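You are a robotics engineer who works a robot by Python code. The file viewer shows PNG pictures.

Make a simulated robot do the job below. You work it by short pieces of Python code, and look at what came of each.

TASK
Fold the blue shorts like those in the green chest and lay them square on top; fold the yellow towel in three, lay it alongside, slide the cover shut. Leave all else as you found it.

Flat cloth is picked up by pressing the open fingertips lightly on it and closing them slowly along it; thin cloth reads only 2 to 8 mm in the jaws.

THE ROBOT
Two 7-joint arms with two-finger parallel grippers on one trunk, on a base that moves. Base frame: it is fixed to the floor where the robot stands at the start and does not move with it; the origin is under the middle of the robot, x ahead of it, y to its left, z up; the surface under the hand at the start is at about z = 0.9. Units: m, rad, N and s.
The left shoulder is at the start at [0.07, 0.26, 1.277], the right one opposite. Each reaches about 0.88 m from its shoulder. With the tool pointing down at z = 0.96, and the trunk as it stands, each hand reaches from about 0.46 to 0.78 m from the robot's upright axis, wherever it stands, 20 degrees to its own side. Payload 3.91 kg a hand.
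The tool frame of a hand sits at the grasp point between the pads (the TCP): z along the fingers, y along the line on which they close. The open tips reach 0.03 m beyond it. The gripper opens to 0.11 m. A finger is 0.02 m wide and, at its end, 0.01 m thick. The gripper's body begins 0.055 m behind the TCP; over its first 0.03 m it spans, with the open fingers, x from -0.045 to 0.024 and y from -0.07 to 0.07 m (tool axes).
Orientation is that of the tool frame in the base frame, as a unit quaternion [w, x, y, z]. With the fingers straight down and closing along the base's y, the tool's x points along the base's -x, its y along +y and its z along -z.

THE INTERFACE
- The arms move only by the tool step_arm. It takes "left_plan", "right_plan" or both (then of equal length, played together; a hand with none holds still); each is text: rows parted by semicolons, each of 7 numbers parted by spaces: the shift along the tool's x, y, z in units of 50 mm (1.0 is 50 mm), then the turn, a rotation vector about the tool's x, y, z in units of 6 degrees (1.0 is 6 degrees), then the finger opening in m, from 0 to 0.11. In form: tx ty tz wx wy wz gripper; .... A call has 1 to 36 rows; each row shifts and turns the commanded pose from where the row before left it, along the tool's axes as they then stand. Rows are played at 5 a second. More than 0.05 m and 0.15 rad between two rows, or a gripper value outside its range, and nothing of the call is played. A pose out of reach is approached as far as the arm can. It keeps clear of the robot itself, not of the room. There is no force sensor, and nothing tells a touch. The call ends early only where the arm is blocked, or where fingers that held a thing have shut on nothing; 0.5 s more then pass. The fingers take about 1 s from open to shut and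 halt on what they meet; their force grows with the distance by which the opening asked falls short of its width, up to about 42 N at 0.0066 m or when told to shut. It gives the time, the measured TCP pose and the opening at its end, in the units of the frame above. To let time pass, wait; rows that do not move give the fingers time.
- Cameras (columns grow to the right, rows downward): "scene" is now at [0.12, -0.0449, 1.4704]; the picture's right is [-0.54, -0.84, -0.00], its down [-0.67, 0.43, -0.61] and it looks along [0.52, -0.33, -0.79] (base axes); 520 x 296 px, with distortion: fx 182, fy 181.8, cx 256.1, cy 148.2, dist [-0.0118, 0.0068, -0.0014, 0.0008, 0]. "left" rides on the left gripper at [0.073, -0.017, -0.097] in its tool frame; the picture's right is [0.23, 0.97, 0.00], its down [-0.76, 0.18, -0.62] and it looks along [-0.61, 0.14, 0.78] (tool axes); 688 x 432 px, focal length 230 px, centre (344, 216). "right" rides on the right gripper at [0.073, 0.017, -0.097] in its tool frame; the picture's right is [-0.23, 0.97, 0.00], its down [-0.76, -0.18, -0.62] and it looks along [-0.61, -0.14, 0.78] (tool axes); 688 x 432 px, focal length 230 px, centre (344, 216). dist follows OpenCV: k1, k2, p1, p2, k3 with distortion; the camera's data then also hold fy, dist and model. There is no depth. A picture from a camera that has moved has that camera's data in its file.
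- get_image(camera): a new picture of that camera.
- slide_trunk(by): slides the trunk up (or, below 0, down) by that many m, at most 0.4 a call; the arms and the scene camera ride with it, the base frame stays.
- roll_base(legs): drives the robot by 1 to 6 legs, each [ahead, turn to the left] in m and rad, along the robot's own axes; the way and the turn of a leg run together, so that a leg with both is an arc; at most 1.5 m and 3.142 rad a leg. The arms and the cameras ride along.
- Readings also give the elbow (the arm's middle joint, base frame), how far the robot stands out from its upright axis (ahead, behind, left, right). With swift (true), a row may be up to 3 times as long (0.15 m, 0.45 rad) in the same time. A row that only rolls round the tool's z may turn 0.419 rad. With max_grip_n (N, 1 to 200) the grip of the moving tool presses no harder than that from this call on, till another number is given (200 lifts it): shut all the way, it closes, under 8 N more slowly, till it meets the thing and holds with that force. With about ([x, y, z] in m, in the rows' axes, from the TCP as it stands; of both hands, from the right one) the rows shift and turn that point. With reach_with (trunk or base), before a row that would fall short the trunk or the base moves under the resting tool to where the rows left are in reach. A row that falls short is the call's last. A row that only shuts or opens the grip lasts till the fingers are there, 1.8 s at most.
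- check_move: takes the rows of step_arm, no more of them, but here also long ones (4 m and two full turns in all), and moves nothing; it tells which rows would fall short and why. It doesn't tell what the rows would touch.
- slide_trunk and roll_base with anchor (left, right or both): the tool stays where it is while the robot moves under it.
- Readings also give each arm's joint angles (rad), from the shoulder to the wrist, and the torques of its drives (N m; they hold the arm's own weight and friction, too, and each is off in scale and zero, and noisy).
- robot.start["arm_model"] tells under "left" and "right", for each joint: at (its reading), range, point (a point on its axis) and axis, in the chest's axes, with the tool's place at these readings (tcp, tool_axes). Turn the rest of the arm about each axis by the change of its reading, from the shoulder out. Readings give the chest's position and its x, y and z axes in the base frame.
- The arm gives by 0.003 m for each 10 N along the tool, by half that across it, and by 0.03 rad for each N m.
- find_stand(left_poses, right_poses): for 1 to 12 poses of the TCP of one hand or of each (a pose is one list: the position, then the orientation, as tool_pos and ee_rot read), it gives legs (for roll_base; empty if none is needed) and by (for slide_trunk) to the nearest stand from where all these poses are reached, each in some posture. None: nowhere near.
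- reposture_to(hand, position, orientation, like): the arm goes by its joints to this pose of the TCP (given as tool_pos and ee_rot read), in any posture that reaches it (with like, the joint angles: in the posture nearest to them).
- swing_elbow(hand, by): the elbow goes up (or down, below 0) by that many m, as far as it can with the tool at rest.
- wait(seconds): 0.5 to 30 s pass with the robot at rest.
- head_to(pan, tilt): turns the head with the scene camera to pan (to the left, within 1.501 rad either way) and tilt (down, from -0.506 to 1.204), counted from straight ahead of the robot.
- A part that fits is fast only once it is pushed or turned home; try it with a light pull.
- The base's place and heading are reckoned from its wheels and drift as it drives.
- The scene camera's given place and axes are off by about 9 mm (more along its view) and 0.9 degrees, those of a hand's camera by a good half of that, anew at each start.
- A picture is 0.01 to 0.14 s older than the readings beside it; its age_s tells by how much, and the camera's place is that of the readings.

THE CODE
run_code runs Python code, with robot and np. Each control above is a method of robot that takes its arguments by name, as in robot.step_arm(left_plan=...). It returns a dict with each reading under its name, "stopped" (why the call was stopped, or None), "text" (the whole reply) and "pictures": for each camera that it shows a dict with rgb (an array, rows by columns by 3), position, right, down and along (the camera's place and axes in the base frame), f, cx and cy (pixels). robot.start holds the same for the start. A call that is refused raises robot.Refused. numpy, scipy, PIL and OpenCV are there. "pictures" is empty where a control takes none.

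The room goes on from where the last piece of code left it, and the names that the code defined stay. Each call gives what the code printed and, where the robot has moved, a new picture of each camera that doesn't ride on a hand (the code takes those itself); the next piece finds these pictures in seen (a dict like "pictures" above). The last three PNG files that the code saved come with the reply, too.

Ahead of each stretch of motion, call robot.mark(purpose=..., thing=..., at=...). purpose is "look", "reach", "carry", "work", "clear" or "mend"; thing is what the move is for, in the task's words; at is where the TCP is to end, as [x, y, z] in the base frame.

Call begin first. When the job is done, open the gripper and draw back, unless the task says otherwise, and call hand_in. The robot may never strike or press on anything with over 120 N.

Request:
begin()

```text
The code runs in /workdir/runs/start0.
t: 0.0
left_tool_pos: [0.3859, -0.0276, 1.0333]
left_ee_rot: [0.0, 0.0, 1.0, 0.0]
left_finger_gap: 0.1101
left_joint angles: [1.99, -0.141, -1.979, 1.955, -0.99, 0.22, -2.639]
left_joint torques: [16.16, 3.98, 6.0, -1.19, -0.25, 0.1, 0.15]
left_elbow: [0.414, 0.179, 1.417]
right_tool_pos: [0.4289, -0.466, 1.0694]
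right_ee_rot: [0.0, 0.0, 1.0, 0.0]
right_finger_gap: 0.1101
right_joint angles: [-0.689, 2.164, 0.45, 2.018, -1.084, 0.265, 2.414]
right_joint torques: [18.83, 7.93, 4.32, -3.24, 0.05, 0.17, 0.08]
right_elbow: [0.233, -0.566, 1.431]
trunk travel left (down, up): [-0.787, 0.153]
robot x, y, heading: [0.0001, -0.0022, -0.001]
stands out: [0.49, 0.28, 0.32, 0.65]
chest position: [0.0002, -0.0003, 1.2769]
chest axes: [[1.0, 0.0, -0.0002], [0.0, 1.0, 0.0002], [0.0002, -0.0002, 1.0]]
head pan, tilt: [-0.569, 0.911]
at 0 s; pictures: scene
```

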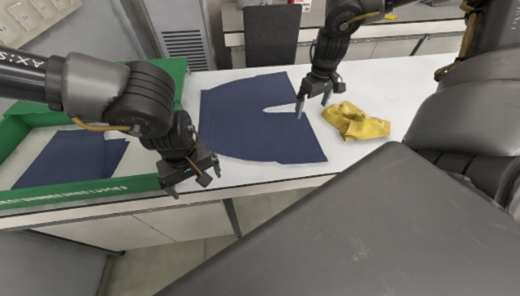

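```python
from PIL import Image
import cv2, json
print(robot.start.keys())
for k,v in robot.start.items():
    if k not in('pictures','text'): print(k,v)
def save(p,name,s=2):
    im=Image.fromarray(p['rgb']); im=im.resize((im.width*s,im.height*s),Image.LANCZOS); im.save(name)
P0={}
for c in ['scene','left','right']:
    r=robot.get_image(camera=c)
    p=r['pictures'][c]; P0[c]=p
    print({k:v for k,v in p.items() if k!='rgb'})
    save(p,c+'0.png',3 if c=='scene' else 2)
```

```text
dict_keys(['stopped', 'text', 't', 'left_tool_pos', 'left_ee_rot', 'left_finger_gap', 'left_joint angles', 'left_joint torques', 'left_elbow', 'right_tool_pos', 'right_ee_rot', 'right_finger_gap', 'right_joint angles', 'right_joint torques', 'right_elbow', 'trunk travel left (down, up)', 'robot x, y, heading', 'stands out', 'chest position', 'chest axes', 'head pan, tilt', 'pictures', 'arm_model'])
stopped None
t 0.0
left_tool_pos [0.3859, -0.0276, 1.0333]
left_ee_rot [0.0, 0.0, 1.0, 0.0]
left_finger_gap 0.1101
left_joint angles [1.99, -0.141, -1.979, 1.955, -0.99, 0.22, -2.639]
left_joint torques [16.16, 3.98, 6.0, -1.19, -0.25, 0.1, 0.15]
left_elbow [0.414, 0.179, 1.417]
right_tool_pos [0.4289, -0.466, 1.0694]
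right_ee_rot [0.0, 0.0, 1.0, 0.0]
right_finger_gap 0.1101
right_joint angles [-0.689, 2.164, 0.45, 2.018, -1.084, 0.265, 2.414]
right_joint torques [18.83, 7.93, 4.32, -3.24, 0.05, 0.17, 0.08]
right_elbow [0.233, -0.566, 1.431]
trunk travel left (down, up) [-0.787, 0.153]
robot x, y, heading [0.0001, -0.0022, -0.001]
stands out [0.49, 0.28, 0.32, 0.65]
chest position [0.0002, -0.0003, 1.2769]
chest axes [[1.0, 0.0, -0.0002], [0.0, 1.0, 0.0002], [0.0002, -0.0002, 1.0]]
head pan, tilt [-0.569, 0.911]
arm_model {'left': {'at': [1.99037, -0.14067, -1.9792, 1.95459, -0.9889, 0.22026, -2.63876], 'range': [[-1.15192, 2.96706], [-0.40143, 2.56563], [-2.56563, 2.56563], [0.03491, 2.51327], [-1.46608, 1.46608], [-2.00713, 2.00713], [-3.00197, 3.00197]], 'point': [[0.0698, 0.1881, 0.0], [0.0698, 0.2605, 0.0], [0.1724, 0.2446, 0.0458], [0.4133, 0.1793, 0.1399], [0.3708, -0.0187, 0.0223], [0.3856, -0.0269, -0.0533], [0.3856, -0.027, -0.1083]], 'axis': [[0.0, -1.0, 0.0002], [-0.4075, 0.0002, 0.9132], [-0.9042, 0.1401, -0.4035], [0.4249, 0.3929, -0.8155], [-0.8549, 0.4703, -0.2188], [0.4821, 0.8761, -0.0006], [0.0, 0.0006, 1.0]], 'slides': [False, False, False, False, False, False, False], 'tcp': [0.3856, -0.027, -0.2433], 'tool_axes': [[-1.0, 0.0002, 0.0], [0.0002, 1.0, -0.0006], [0.0, -0.0006, -1.0]]}, 'right': {'at': [-0.68941, 2.16438, 0.45012, 2.01725, -1.08333, 0.26477, 2.41362], 'range': [[-1.15192, 2.96706], [-0.40143, 2.56563], [-2.56563, 2.56563], [0.03491, 2.51327], [-1.46608, 1.46608], [-2.00713, 2.00713], [-3.00197, 3.00197]], 'point': [[0.0698, -0.1875, 0.0001], [0.0698, -0.2598, 0.0001], [0.1102, -0.3539, 0.0492], [0.2331, -0.5659, 0.1544], [0.4132, -0.4519, 0.0577], [0.4284, -0.4654, -0.0171], [0.4284, -0.4655, -0.0721]], 'axis': [[0.0, -1.0, 0.0002], [-0.7717, 0.0002,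 0.636], [0.3557, -0.8288, 0.4319], [0.1389, 0.5038, 0.8526], [0.7198, -0.6426, 0.2625], [0.6659, 0.746, 0.0001], [0.0007, -0.0005, -1.0]], 'slides': [False, False, False, False, False, False, False], 'tcp': [0.4285, -0.4655, -0.2071], 'tool_axes': [[-1.0, 0.0007, -0.0007], [0.0007, 1.0, -0.0005], [0.0007, -0.0005, -1.0]]}}
{'position': array([ 0.12  , -0.0449,  1.4704]), 'right': array([-5.383e-01, -8.427e-01, -1.000e-04]), 'down': array([-0.6659,  0.4255, -0.6128]), 'along': array([ 0.5165, -0.3298, -0.7903]), 'f': 182.0, 'cx': 256.1, 'cy': 148.2, 'fy': 181.8, 'dist': array([-0.0118,  0.0068, -0.0014,  0.0008,  0.    ]), 'model': 'radial', 'age_s': 0.032}
{'position': array([ 0.3124, -0.0448,  1.1306]), 'right': array([-2.275e-01,  9.738e-01, -1.000e-04]), 'down': array([0.7617, 0.178 , 0.623 ]), 'along': array([ 0.6067,  0.1417, -0.7822]), 'f': 229.9, 'cx': 344.0, 'cy': 216.0, 'age_s': 0.039}
{'position': array([ 0.3563, -0.4493,  1.1661]), 'right': array([2.276e-01, 9.738e-01, 3.000e-04]), 'down': array([ 0.7611, -0.1781,  0.6237]), 'along': array([ 0.6074, -0.1417, -0.7817]), 'f': 229.9, 'cx': 344.0, 'cy': 216.0, 'age_s': 0.05}
at 0 s; pictures: scene0.png, left0.png, right0.png
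```

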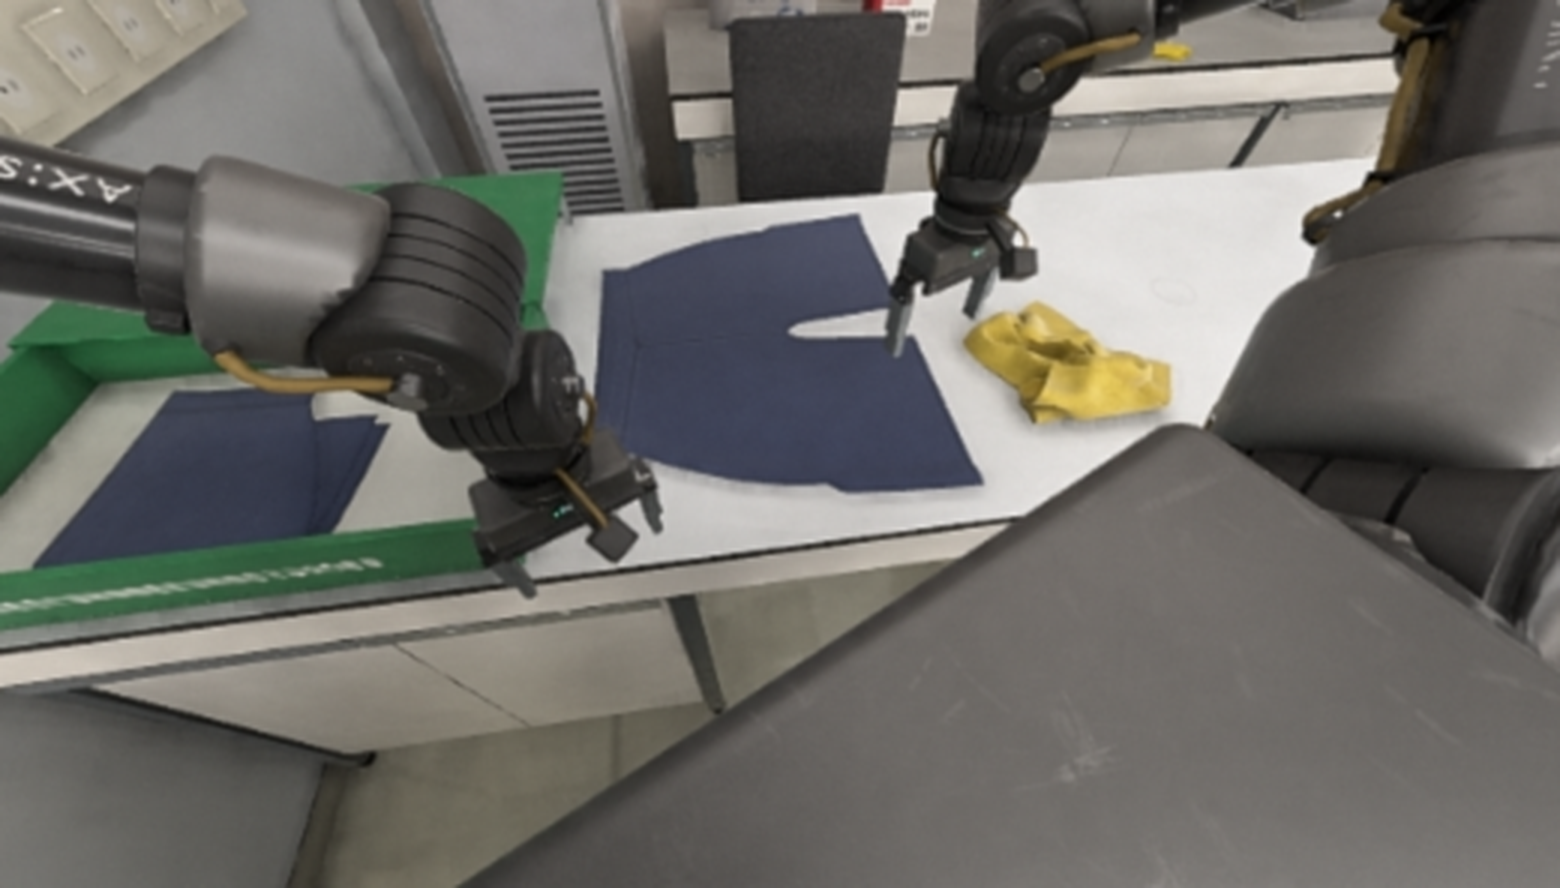

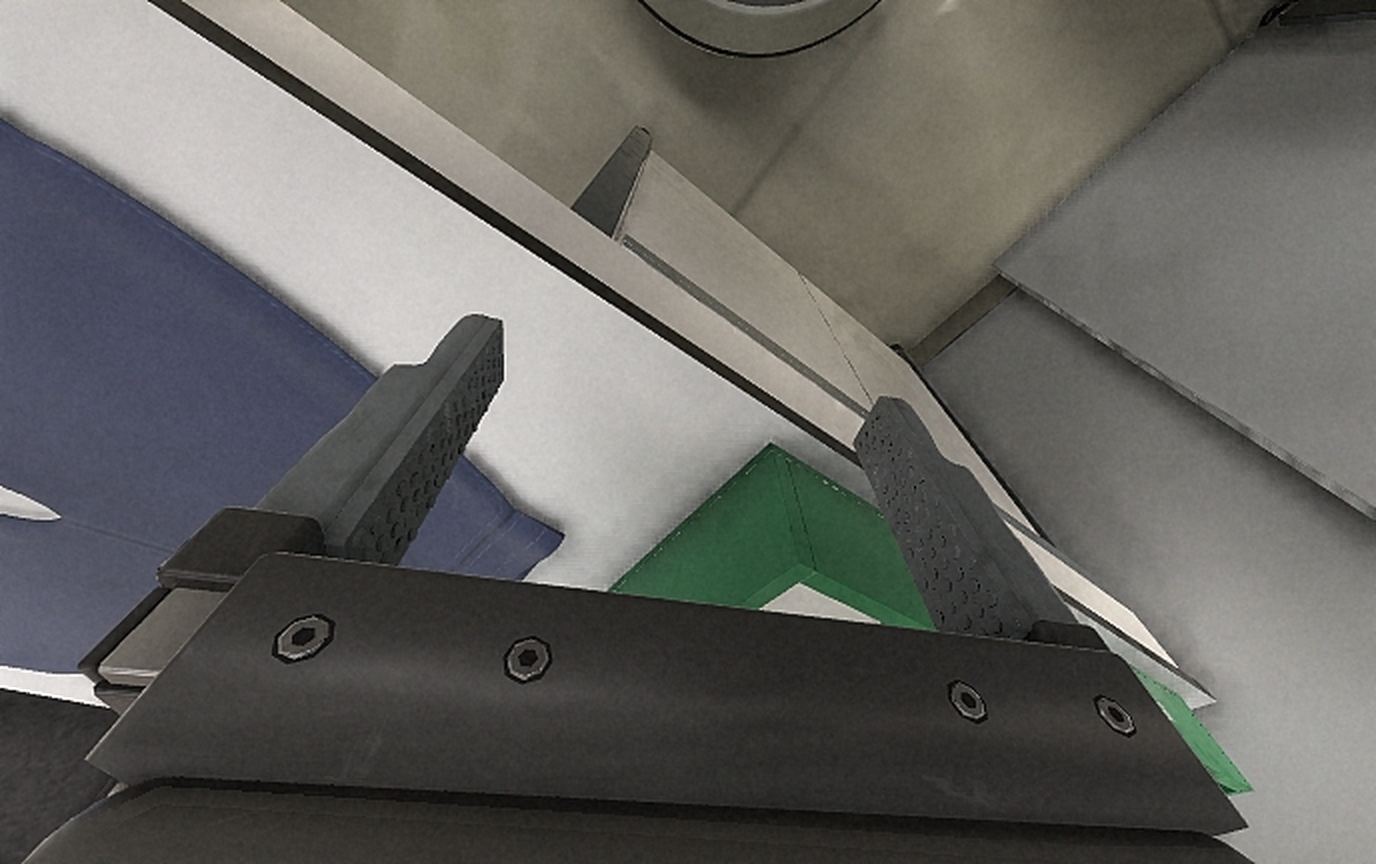

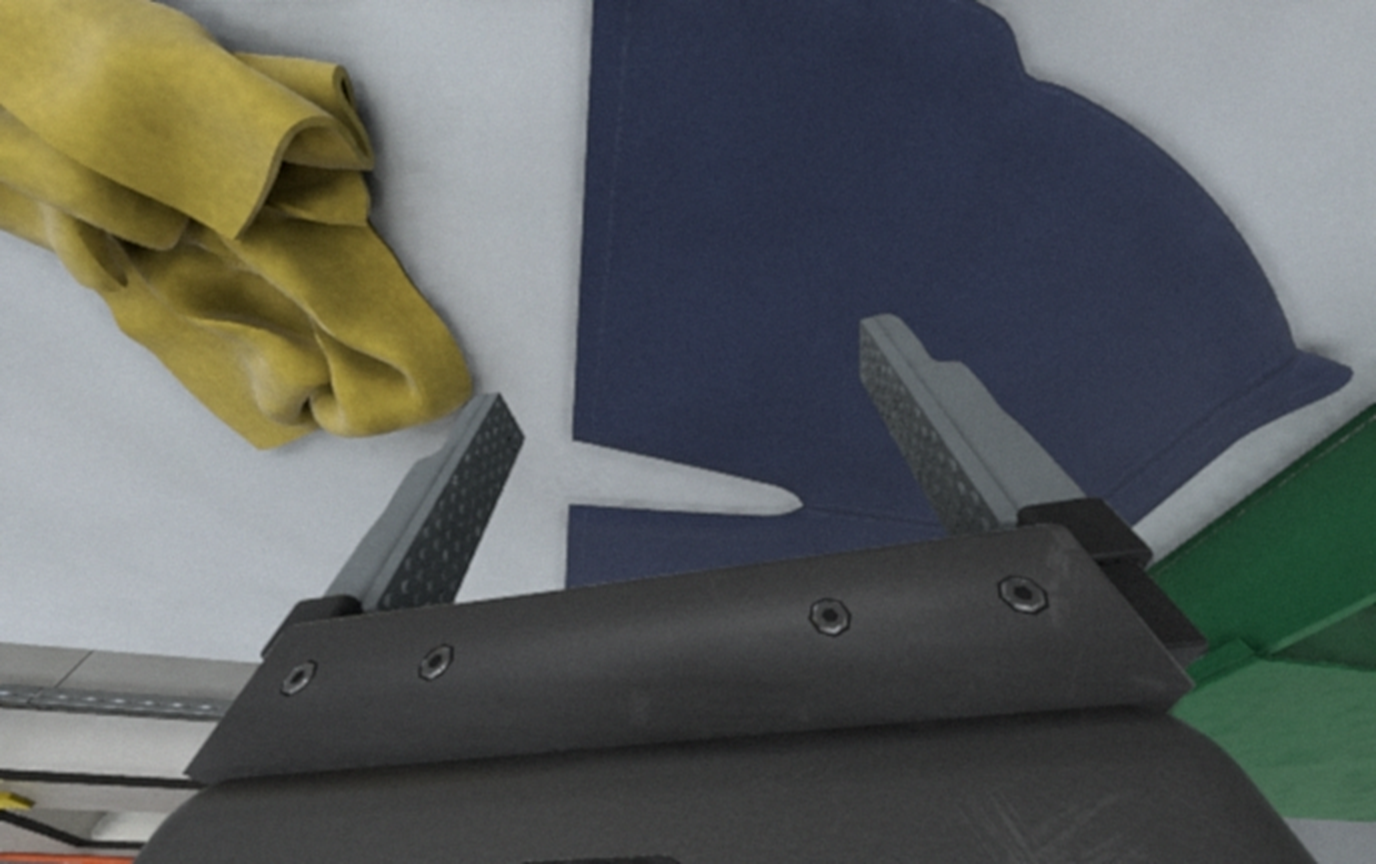

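```python
from scipy.spatial.transform import Rotation as Rot
from PIL import ImageDraw
def proj(p,X):
    X=np.asarray(X,float); d=X-p['position']
    z=d@p['along']; x=d@p['right']/z; y=d@p['down']/z
    if 'dist' in p:
        k1,k2,p1,p2,k3=p['dist']; r2=x*x+y*y; rad=1+k1*r2+k2*r2*r2+k3*r2**3
        x,y=x*rad+2*p1*x*y+p2*(r2+2*x*x), y*rad+p1*(r2+2*y*y)+2*p2*x*y
    u=p['f']*x+p['cx']; v=p.get('fy',p['f'])*y+p['cy']
    u=np.where(z>0.01,u,-1e4)
    return np.stack([u,v],-1)
def ray(p,u,v):
    x=(u-p['cx'])/p['f']; y=(v-p['cy'])/p.get('fy',p['f'])
    if 'dist' in p:
        K=np.eye(3)
        x,y=cv2.undistortPoints(np.array([[[x,y]]],float),K,np.array(p['dist'],float))[0,0]
    return x*p['right']+y*p['down']+p['along']
def bp(p,u,v,z=0.9):
    d=ray(p,u,v); t=(z-p['position'][2])/d[2]; return p['position']+t*d
def tri(obs):
    A=np.zeros((3,3));b=np.zeros(3)
    for p,u,v in obs:
        d=ray(p,u,v); d/=np.linalg.norm(d); M=np.eye(3)-np.outer(d,d); A+=M;b+=M@p['position']
    X=np.linalg.solve(A,b)
    return X,[np.round(proj(p,X)-[u,v],1) for p,u,v in obs]
def ortho(p,x0,x1,y0,y1,z=0.9,res=0.001,name=None,grid=0.1,T=None):
    # up = +x, left = +y ; T maps frame coords to base
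    xs=np.arange(x1,x0,-res); ys=np.arange(y1,y0,-res)
    X,Y=np.meshgrid(xs,ys,indexing='ij'); Pt=np.stack([X,Y,np.full_like(X,z)],-1)
    if T is not None: Pt=T(Pt)
    uv=proj(p,Pt).astype(np.float32)
    img=cv2.remap(p['rgb'],uv[...,0],uv[...,1],cv2.INTER_CUBIC)
    if name is None: return img
    im=Image.fromarray(img); d=ImageDraw.Draw(im,'RGBA')
    if grid:
        for gx in np.arange(np.ceil(x0/grid)*grid,x1+1e-9,grid):
            r=(x1-gx)/res; d.line([(0,r),(im.width,r)],fill=(255,0,0,70)); d.text((2,r),'%.2f'%gx,fill=(255,0,0,255))
        for gy in np.arange(np.ceil(y0/grid)*grid,y1+1e-9,grid):
            c=(y1-gy)/res; d.line([(c,0),(c,im.height)],fill=(255,0,0,70)); d.text((c+2,2),'%.2f'%gy,fill=(255,0,0,255))
    im.save(name); return img
ortho(P0['scene'],-0.1,1.3,-1.1,0.7,res=0.0014,name='o1.png')
ortho(P0['right'],0.1,1.0,-0.9,0.1,res=0.001,name='o2.png')
ortho(P0['left'],0.1,1.0,-0.6,0.4,res=0.001,name='o3.png')
```

```text
at 0 s; pictures: o1.png, o2.png, o3.png
```

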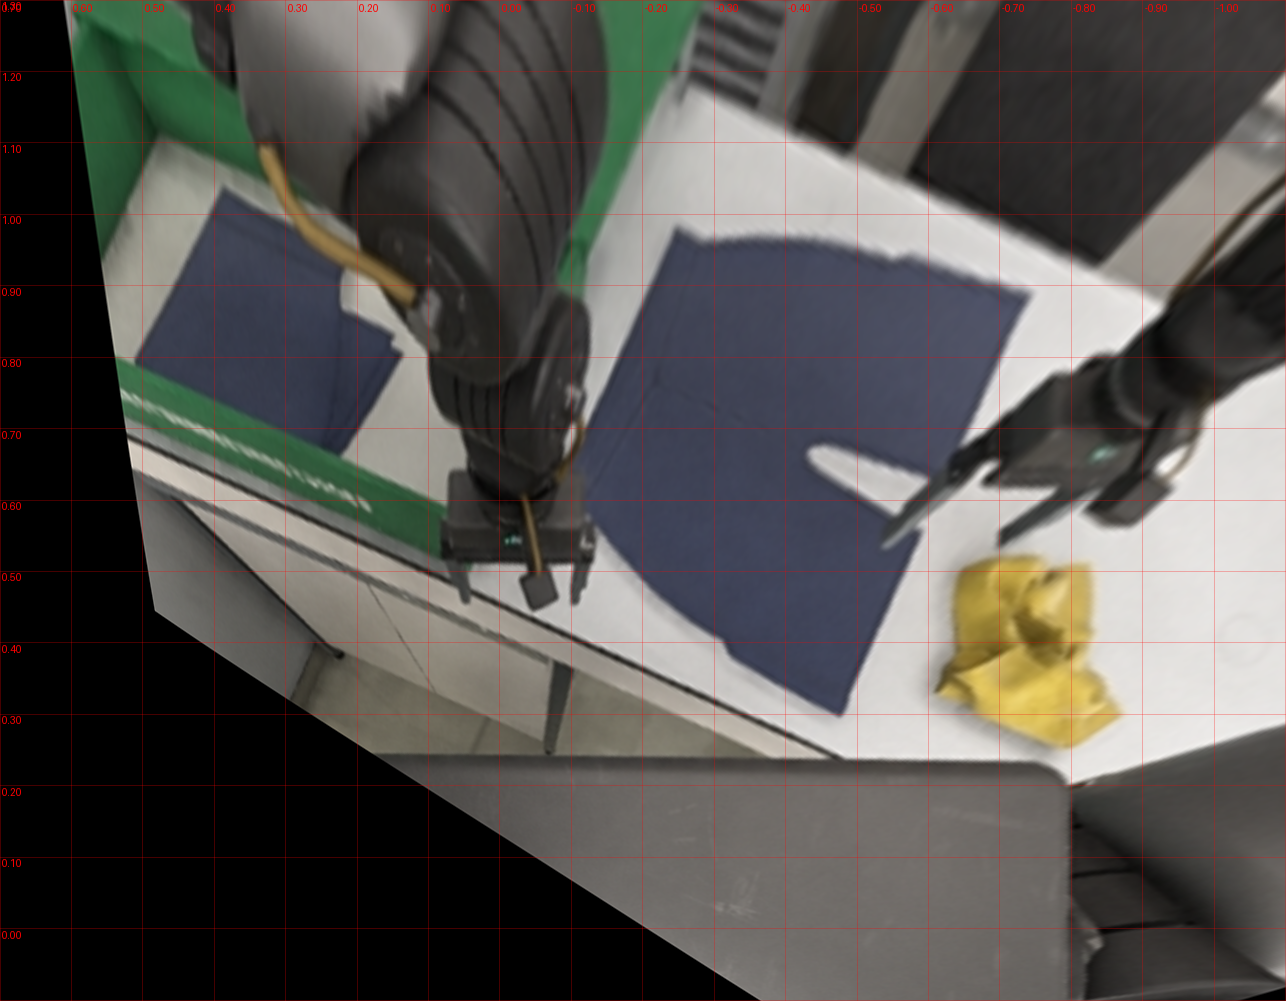

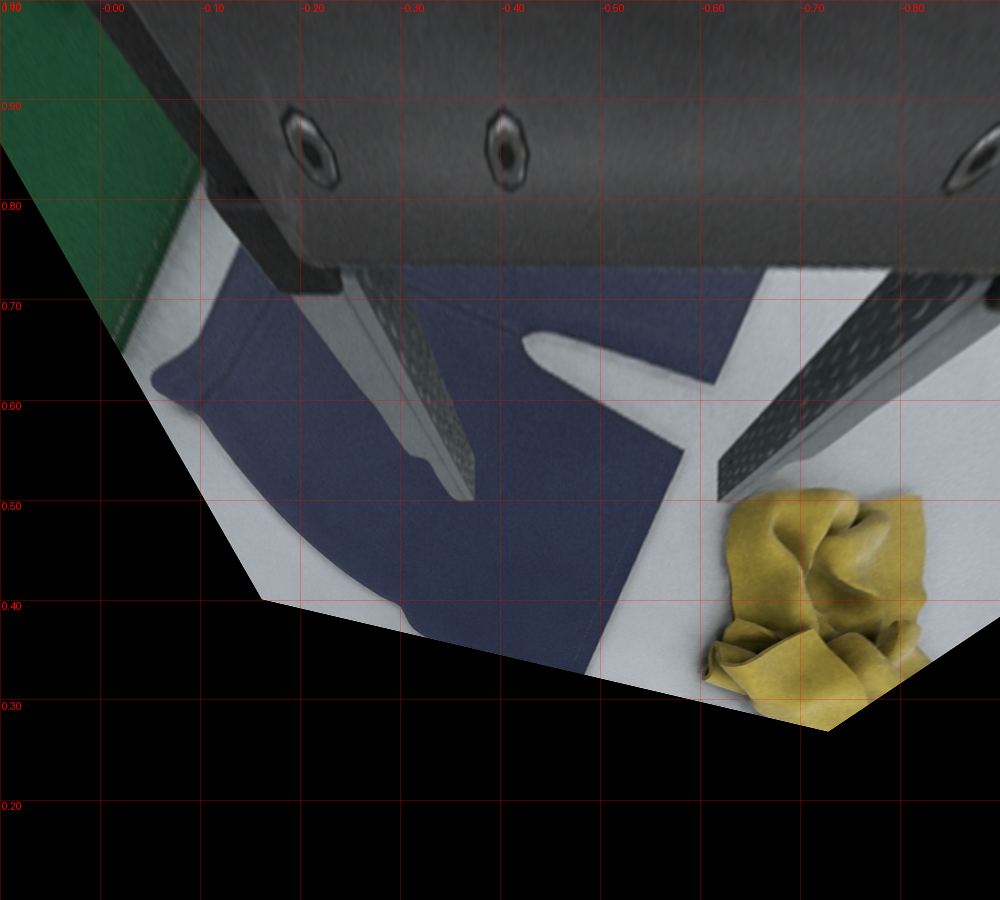

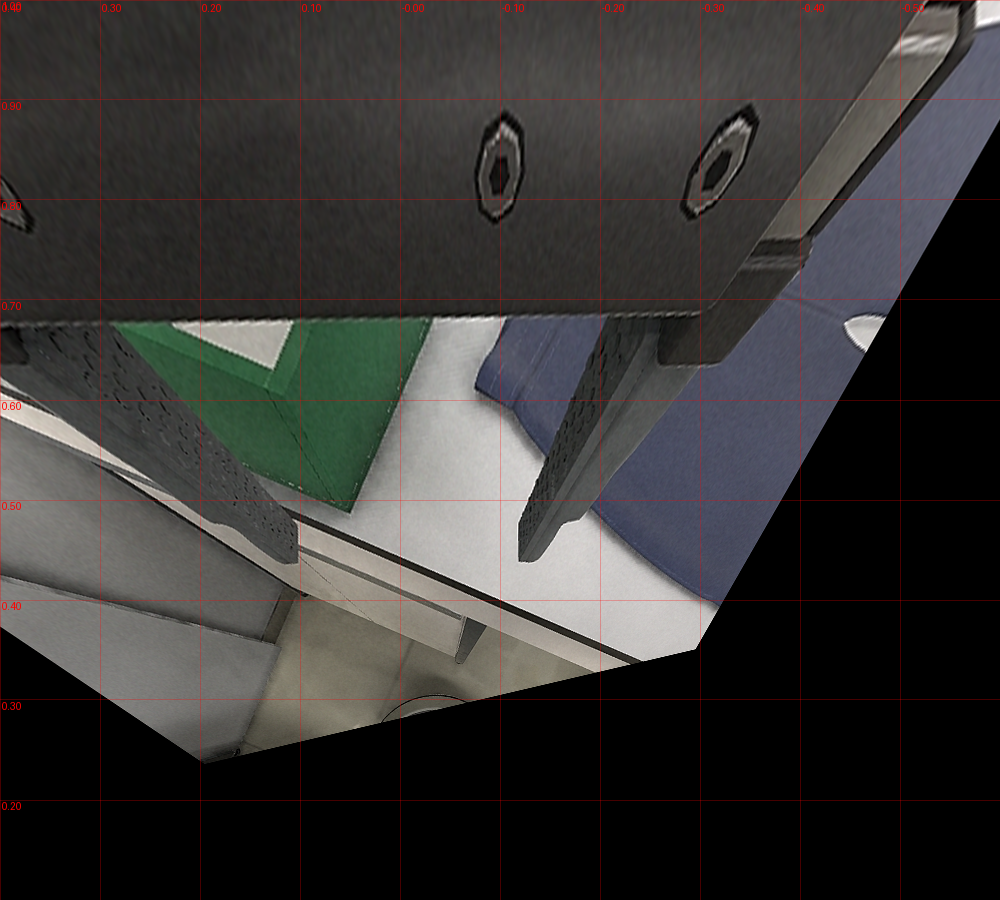

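```python
S,L,R_=P0['scene'],P0['left'],P0['right']
print('crotch',tri([(S,788/3,331/3),(L,62/2,517/2),(R_,803/2,504/2)]))
print('crotch LR',tri([(L,62/2,517/2),(R_,803/2,504/2)]))
print('waist corner',tri([(L,565/2,537/2),(R_,1352/2,372/2)]))
print('waist notch',tri([(L,514/2,510/2),(R_,1296/2,346/2)]))
def crop(p,x0,y0,x1,y1,s,name,gain=1.0,gamma=1.0):
    a=p['rgb'][y0:y1,x0:x1].astype(np.float32)/255
    a=np.clip((a*gain)**gamma,0,1)
    im=Image.fromarray((a*255).astype(np.uint8)).resize(((x1-x0)*s,(y1-y0)*s),Image.BICUBIC); im.save(name)
crop(S,0,50,200,220,7,'c1.png',1.3,0.8)
th=np.radians(-23.3)
def TB(P):
    P=np.asarray(P,float); c,s=np.cos(th),np.sin(th)
    return np.stack([c*P[...,0]-s*P[...,1], s*P[...,0]+c*P[...,1], P[...,2]],-1)
def BT(P):
    P=np.asarray(P,float); c,s=np.cos(-th),np.sin(-th)
    return np.stack([c*P[...,0]-s*P[...,1], s*P[...,0]+c*P[...,1], P[...,2]],-1)
_=ortho(S,0.2,1.4,-0.9,1.1,z=0.905,res=0.0014,name='o1.png',T=TB)
```

```text
crotch (array([ 0.65500486, -0.42156021,  0.91101364]), [array([-0.2,  0.4]), array([-0.5, -2.3]), array([0.4, 2.6])])
crotch LR (array([ 0.65480852, -0.42077545,  0.91035169]), [array([ 0.6, -2.6]), array([0.8, 2.2])])
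waist corner (array([ 0.60129755, -0.07144715,  0.91213614]), [array([-0. ,  0.7]), array([-0.5, -0.7])])
waist notch (array([ 0.57847272, -0.10908896,  0.90888717]), [array([ 0.1, -1.5]), array([1. , 1.5])])
at 0 s; pictures: c1.png, o1.png
```

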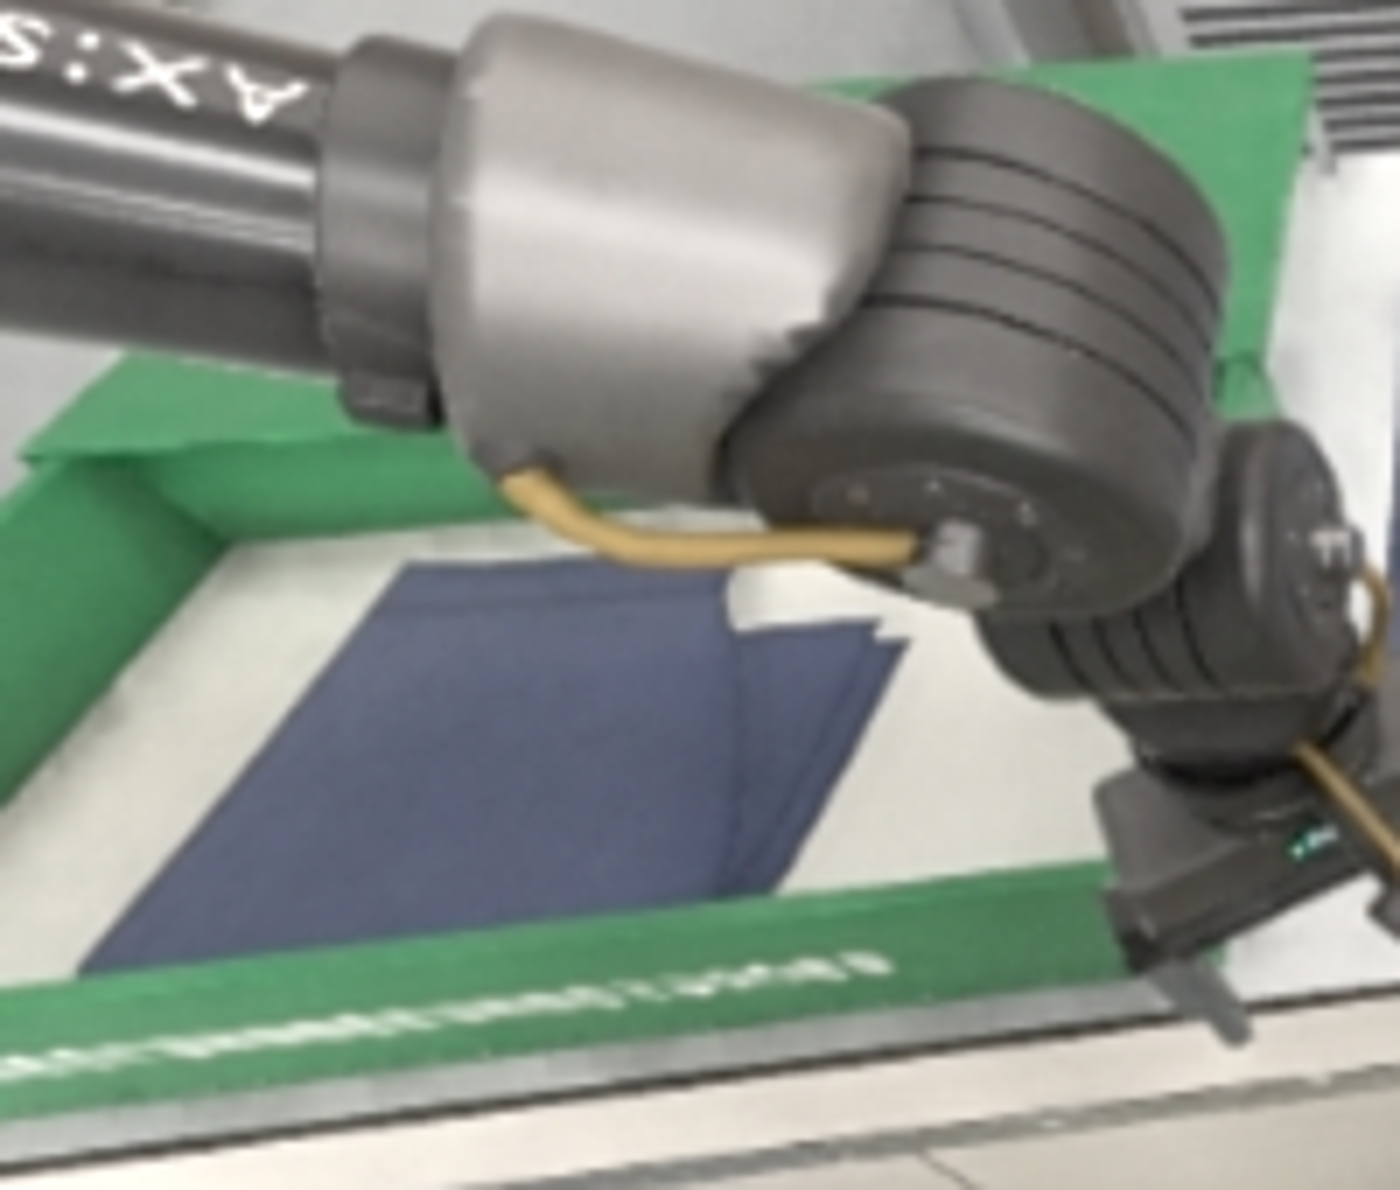

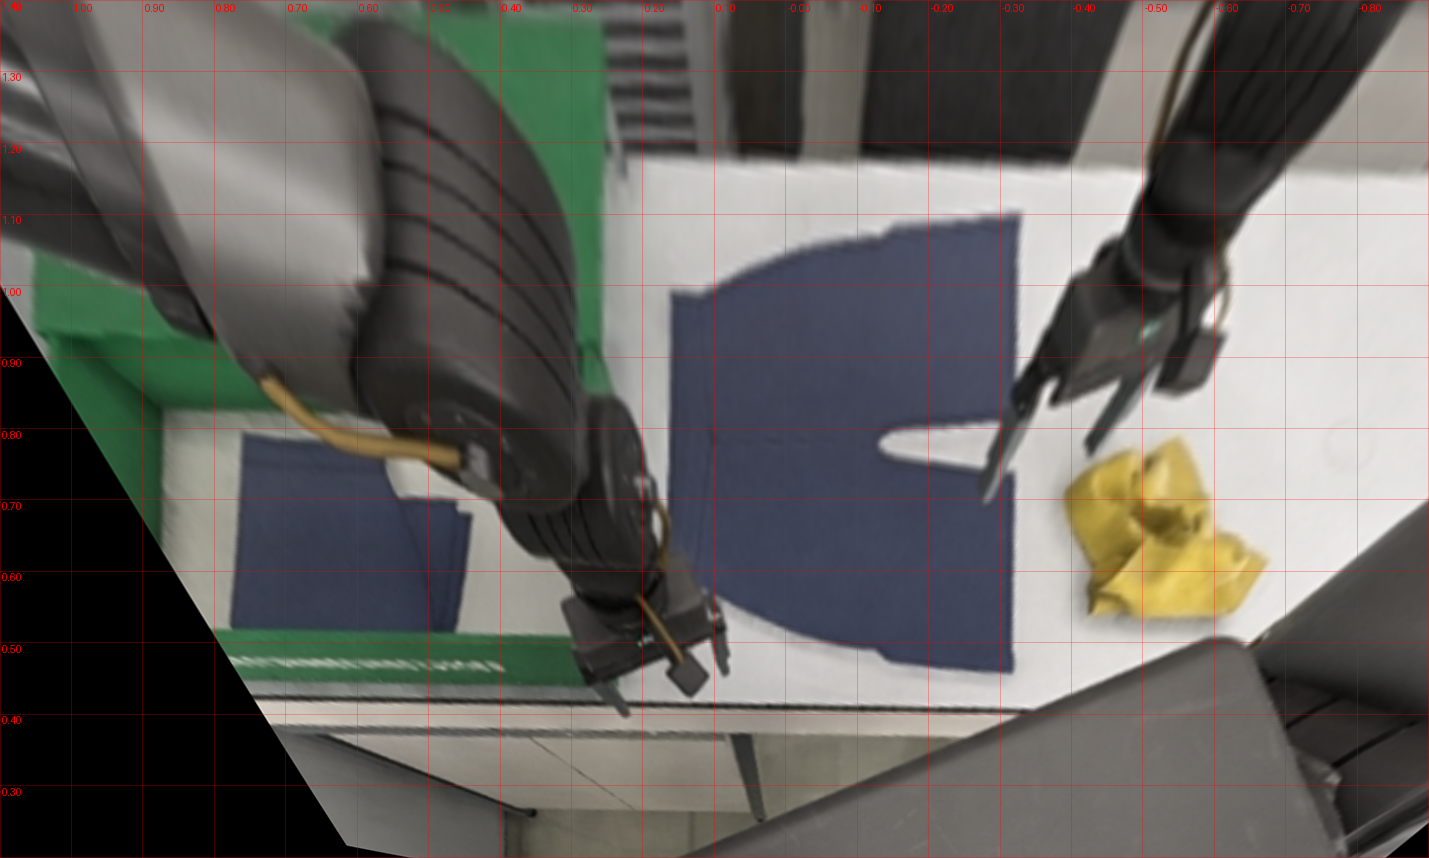

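```python
for z in (0.0,0.1,0.2,0.3):
    print(z,[np.round(bp(L,u/2,v/2,z)[:2],3) for u,v in [(642,2),(760,55),(880,2)]])
# chest corner: top outer (772,443), in left picture ; 
for z in (0.96,0.98,1.0,1.02):
    print(z,'L corner',BT(bp(L,772/2,443/2,z)).round(3),'scene front rim',BT(bp(S,0,572/3,z)).round(3),BT(bp(S,470/3,518/3,z)).round(3),'R rim',BT(bp(R_,1375/2,405/2,z)).round(3),BT(bp(R_,1160/2,563/2,z)).round(3))
print('table edge',[BT(bp(L,u/2,v/2,0.9)).round(3) for u,v in [(150,2),(500,233),(850,458)]])

R0=np.diag([-1.,1,-1])
def q2R(q): return Rot.from_quat([q[1],q[2],q[3],q[0]]).as_matrix()
def R2q(R):
    q=Rot.from_matrix(R).as_quat(); return [q[3],q[0],q[1],q[2]]
def Rz(a): return Rot.from_euler('z',a,degrees=True).as_matrix()
def Ry(a): return Rot.from_euler('y',a,degrees=True).as_matrix()
def Rx(a): return Rot.from_euler('x',a,degrees=True).as_matrix()
def RT(): return Rz(np.degrees(th))
def ori(yaw=0,pitch=0,roll=0):
    # table frame; pitch>0: fingers lean toward the hand's own forward; roll>0: toward its left
    return Rz(yaw)@Ry(-pitch)@Rx(roll)@R0
last=dict(robot.start)
def upd(r):
    for k,v in r.items():
        if k!='pictures': last[k]=v
    return r
def cur(h):
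    return BT(np.array(last[h+'_tool_pos'])), RT().T@q2R(last[h+'_ee_rot'])
def status():
    for h in('left','right'):
        p,R=cur(h); print(h,'p',p.round(4),'z',R[:,2].round(3),'y',R[:,1].round(3),'gap',last[h+'_finger_gap'],'q',last[h+'_joint angles'])
    print('t',last['t'],'stopped',last['stopped'],'base',last['robot x, y, heading'],'chest',last['chest position'],'out',last['stands out'])
status()
```

```text
0.0 [array([ 0.244, -0.146]), array([0.266, 0.085]), array([0.146, 0.272])]
0.1 [array([ 0.25 , -0.137]), array([0.27 , 0.073]), array([0.161, 0.244])]
0.2 [array([ 0.256, -0.128]), array([0.274, 0.062]), array([0.176, 0.216])]
0.3 [array([ 0.262, -0.119]), array([0.278, 0.05 ]), array([0.19 , 0.188])]
0.96 L corner [0.395 0.2   0.96 ] scene front rim [0.481 0.727 0.96 ] [0.471 0.275 0.96 ] R rim [0.582 0.125 0.96 ] [0.728 0.124 0.96 ]
0.98 L corner [0.385 0.186 0.98 ] scene front rim [0.468 0.699 0.98 ] [0.458 0.265 0.98 ] R rim [0.574 0.086 0.98 ] [0.706 0.086 0.98 ]
1.0 L corner [0.374 0.172 1.   ] scene front rim [0.454 0.67  1.   ] [0.444 0.254 1.   ] R rim [0.567 0.048 1.   ] [0.684 0.047 1.   ]
1.02 L corner [0.363 0.159 1.02 ] scene front rim [0.44  0.642 1.02 ] [0.431 0.244 1.02 ] R rim [0.56  0.009 1.02 ] [0.663 0.009 1.02 ]
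table edge [array([ 0.407, -0.088,  0.9  ]), array([0.408, 0.047, 0.9  ]), array([0.406, 0.292, 0.9  ])]
left p [0.3653 0.1273 1.0333] z [ 0.  0. -1.] y [-0.396  0.918  0.   ] gap 0.1101 q [1.99, -0.141, -1.979, 1.955, -0.99, 0.22, -2.639]
right p [ 0.5782 -0.2583  1.0694] z [ 0.  0. -1.] y [-0.396  0.918  0.   ] gap 0.1101 q [-0.689, 2.164, 0.45, 2.018, -1.084, 0.265, 2.414]
t 0.0 stopped None base [0.0001, -0.0022, -0.001] chest [0.0002, -0.0003, 1.2769] out [0.49, 0.28, 0.32, 0.65]
at 0 s; pictures: none, as the robot has not moved
```

```python
robot.mark(purpose="look",thing="the folded shorts in the green chest",at=[0.42,-0.19,1.03])
r=upd(robot.roll_base(legs=[[0.08,-0.406]])); status()
r=upd(robot.head_to(pan=0.45,tilt=0.85)); print(r['text'])
def shot(c):
    return robot.get_image(camera=c)['pictures'][c]
S1=shot('scene'); save(S1,'s.png',3)
_=ortho(S1,0.2,1.4,-0.6,1.1,z=0.91,res=0.0012,name='o1.png',T=TB)
```

```text
left p [ 0.4655 -0.0013  1.0335] z [ 0.  0. -1.] y [-0.02  1.    0.  ] gap 0.1101 q [1.99, -0.141, -1.979, 1.955, -0.99, 0.22, -2.639]
right p [ 0.5181 -0.4388  1.0695] z [ 0.  0. -1.] y [-0.02  1.    0.  ] gap 0.1101 q [-0.689, 2.164, 0.45, 2.016, -1.082, 0.265, 2.414]
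t 2.2 stopped None base [0.0786, -0.0143, -0.387] chest [0.0799, -0.015, 1.2769] out [0.49, 0.28, 0.32, 0.65]
t: 3.9
left_tool_pos: [0.4271, -0.1858, 1.0332]
left_ee_rot: [0.0, 0.192, 0.981, 0.0]
left_finger_gap: 0.1101
left_joint angles: [1.99, -0.141, -1.979, 1.955, -0.99, 0.22, -2.639]
left_joint torques: [16.75, 3.99, 5.83, -1.63, -0.22, 0.04, 0.16]
left_elbow: [0.53, -0.005, 1.417]
right_tool_pos: [0.3023, -0.6085, 1.0691]
right_ee_rot: [0.0, 0.192, 0.981, 0.0]
right_finger_gap: 0.1101
right_joint angles: [-0.689, 2.164, 0.45, 2.016, -1.082, 0.265, 2.414]
right_joint torques: [18.91, 8.1, 4.3, -3.31, 0.07, 0.19, 0.07]
right_elbow: [0.083, -0.628, 1.431]
trunk travel left (down, up): [-0.787, 0.153]
robot x, y, heading: [0.0786, -0.0143, -0.387]
stands out: [0.49, 0.28, 0.32, 0.65]
chest position: [0.0801, -0.0156, 1.2769]
chest axes: [[0.9266, -0.376, -0.0001], [0.376, 0.9266, 0.0003], [0.0, -0.0003, 1.0]]
head pan, tilt: [0.449, 0.85]
at 4 s; pictures: scene, s.png, o1.png
```

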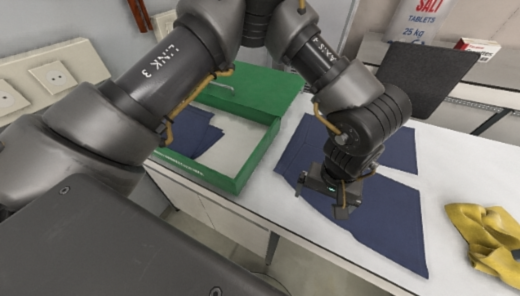

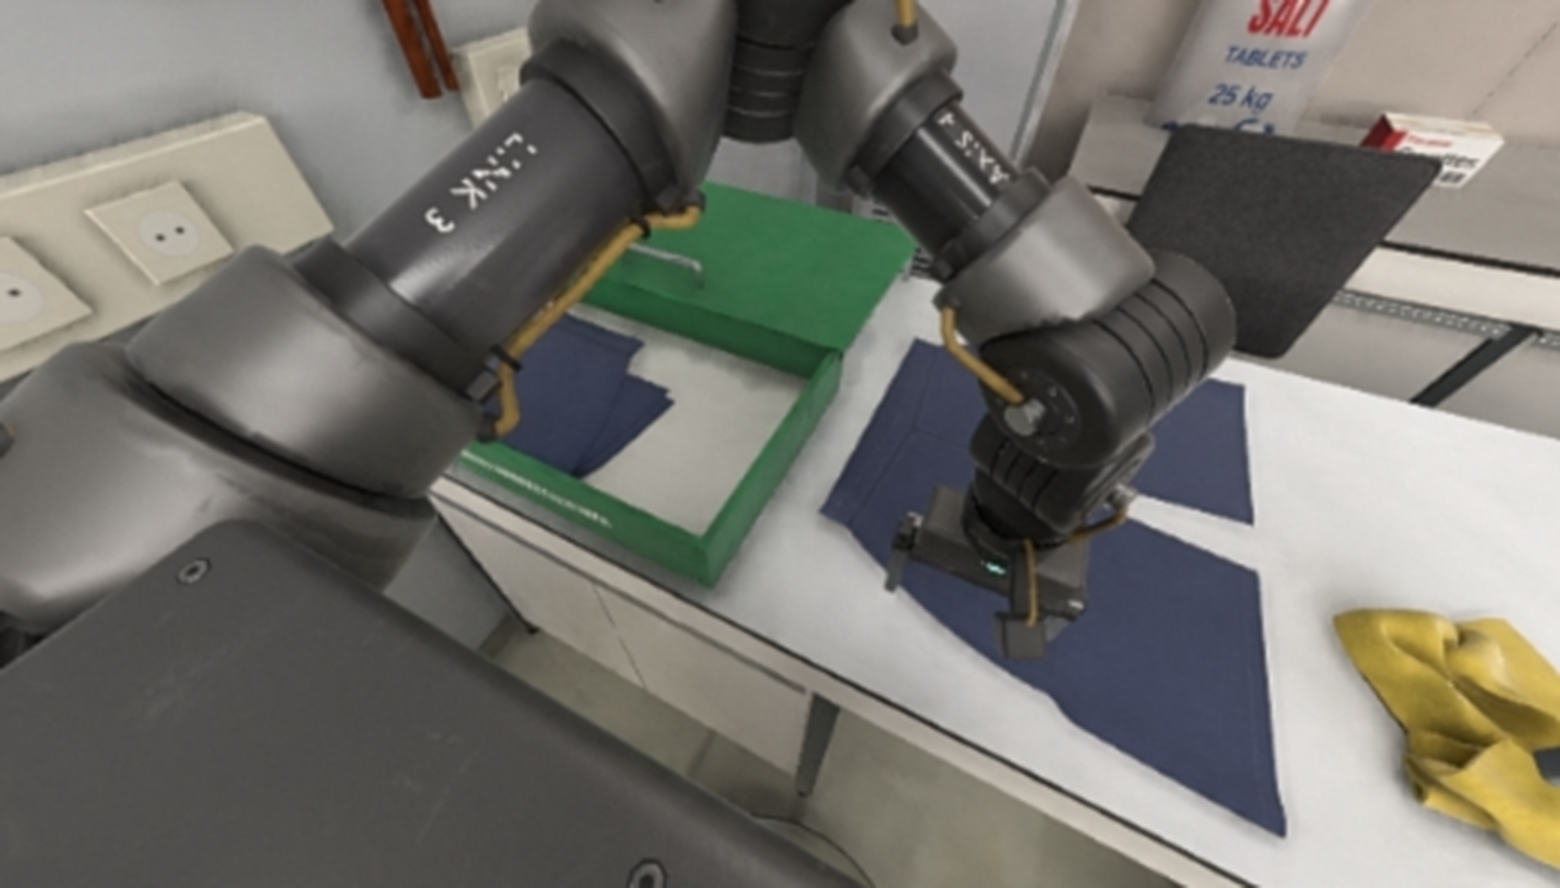

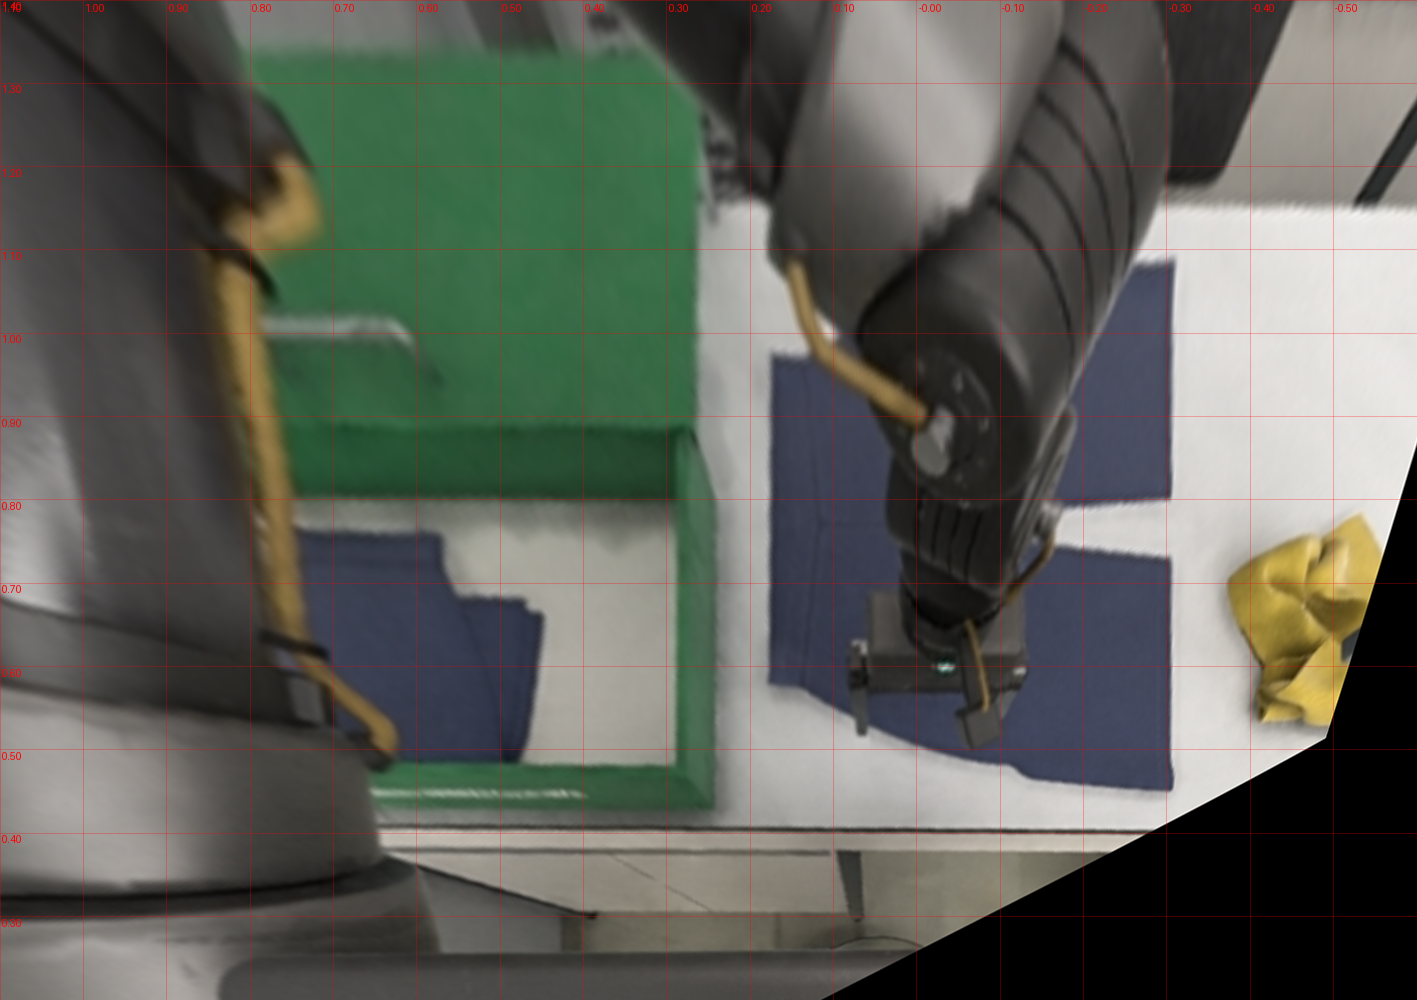

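```python
from scipy.spatial.transform import Slerp
from scipy.interpolate import PchipInterpolator
from scipy.optimize import least_squares
AM=robot.start['arm_model']
def fk(h,q,full=False):
    m=AM[h]; Rm=np.eye(3); t=np.zeros(3); pts=[]
    for i in range(7):
        a=np.array(m['axis'][i]); a=a/np.linalg.norm(a); c=np.array(m['point'][i])
        pts.append(Rm@c+t)
        Ri=Rot.from_rotvec(a*(q[i]-m['at'][i])).as_matrix()
        t=t+Rm@(c-Ri@c); Rm=Rm@Ri
    p=Rm@np.array(m['tcp'])+t; R=Rm@np.array(m['tool_axes']).T
    return (p,R,pts) if full else (p,R)
def chestT():
    return BT(np.array(last['chest position'])), RT().T@np.array(last['chest axes']).T
def ik(h,p,R,q0=None,chest=None,w=0.003):
    cp,cR=chest if chest is not None else chestT()
    pc=cR.T@(np.array(p)-cp); Rc=cR.T@R
    q0=np.array(last[h+'_joint angles'] if q0 is None else q0,float)
    rg=np.array(AM[h]['range'])
    def f(q):
        a,b=fk(h,q); return np.r_[a-pc,0.2*Rot.from_matrix(b@Rc.T).as_rotvec(),w*(q-q0)]
    s=least_squares(f,np.clip(q0,rg[:,0]+.031,rg[:,1]-.031),bounds=(rg[:,0]+.03,rg[:,1]-.03))
    e=f(s.x); return s.x,np.linalg.norm(e[:3]),np.linalg.norm(e[3:6])/0.2
def path(h,wps,start=None):
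    """wps: list of (p,R,gap,nrows). smooth (pchip) path, returns list of (p,R,gap)"""
    p0,Rs=cur(h) if start is None else start[:2]
    g0=G[h] if start is None else start[2]
    ts=np.r_[0,np.cumsum([w[3] for w in wps])]
    Ps=np.array([p0]+[w[0] for w in wps],float); Rr=Rot.from_matrix([Rs]+[w[1] for w in wps]); gs=[g0]+[w[2] for w in wps]
    tt=np.arange(1,ts[-1]+1)
    P=PchipInterpolator(ts,Ps,axis=0)(tt) if len(ts)>2 else p0+np.outer(tt/ts[-1],Ps[1]-p0)
    RR=Slerp(ts,Rr)(tt).as_matrix(); gg=np.interp(tt,ts,gs)
    return [(P[i],RR[i],float(gg[i])) for i in range(len(tt))]
def rows(h,poses,start=None,check=True):
    p,R=cur(h) if start is None else start[:2]; out=[]
    for (pn,Rn,g) in poses:
        t=R.T@(pn-p); w=Rot.from_matrix(R.T@Rn).as_rotvec()
        if check:
            assert np.linalg.norm(t)<=0.0499,('step',h,len(out),np.linalg.norm(t))
            assert np.linalg.norm(w)<=0.1495,('turn',h,len(out),np.linalg.norm(w))
        out.append(' '.join('%.5f'%x for x in list(t/0.05)+list(w/np.radians(6)))+' %.4f'%np.clip(g,0,0.11))
        p,R=pn,Rn
    return '; '.join(out)
G={'left':0.11,'right':0.11}
def chk(left=None,right=None):
    kw={}
    if left: kw['left_plan']=rows('left',left,check=False)
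    if right: kw['right_plan']=rows('right',right,check=False)
    r=robot.check_move(**kw); print(r['text']); return r
def go(left=None,right=None,**kw):
    if left: kw['left_plan']=rows('left',left)
    if right: kw['right_plan']=rows('right',right)
    r=upd(robot.step_arm(**kw))
    for h,pl in(('left',left),('right',right)):
        if pl:
            G[h]=pl[-1][2]; p,R=cur(h)
            print(h,'at',p.round(4),'err',(p-pl[-1][0]).round(4),'rot err %.1f'%np.degrees(Rot.from_matrix(R@pl[-1][1].T).magnitude()),'gap',r[h+'_finger_gap'],'q',r[h+'_joint angles'])
    print('t',r['t'],'stopped',r['stopped'],'chest z',r['chest position'][2])
    return r
def mark(purpose,thing,p): robot.mark(purpose=purpose,thing=thing,at=[round(float(x),3) for x in TB(np.array(p,float))])
for h in('left','right'):
    cp,cR=chestT(); p,R=fk(h,last[h+'_joint angles']); print((cR@p+cp).round(3),cur(h)[0].round(3))
pl=path('left',[((0.50,0.2,1.13),ori(0,-8),0.11,6),((0.52,0.50,1.16),ori(0,-20),0.11,7)])
chk(left=pl)
print(ik('left',pl[-1][0],pl[-1][1]))
```

```text
[ 4.660e-01 -1.000e-03  1.033e+00] [ 0.466 -0.002  1.033]
[ 0.519 -0.439  1.07 ] [ 0.518 -0.439  1.069]
left hand would fall short: row 7, 8, 9, 10, 11, 12, 13 (row 7: joint 3, 7 at its end (1 is at the shoulder); short by 0.037 m and 0.035 rad; another posture of the arm reaches the last pose; with reach_with the robot looks for a place from which the rows are in reach)
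(array([ 2.50625763,  0.6912503 , -2.53563   ,  2.27999721, -1.2245636 ,
        0.30452941, -2.97197   ]), np.float64(0.09418382785043485), np.float64(0.6791891867969729))
at 4 s; pictures: scene
```

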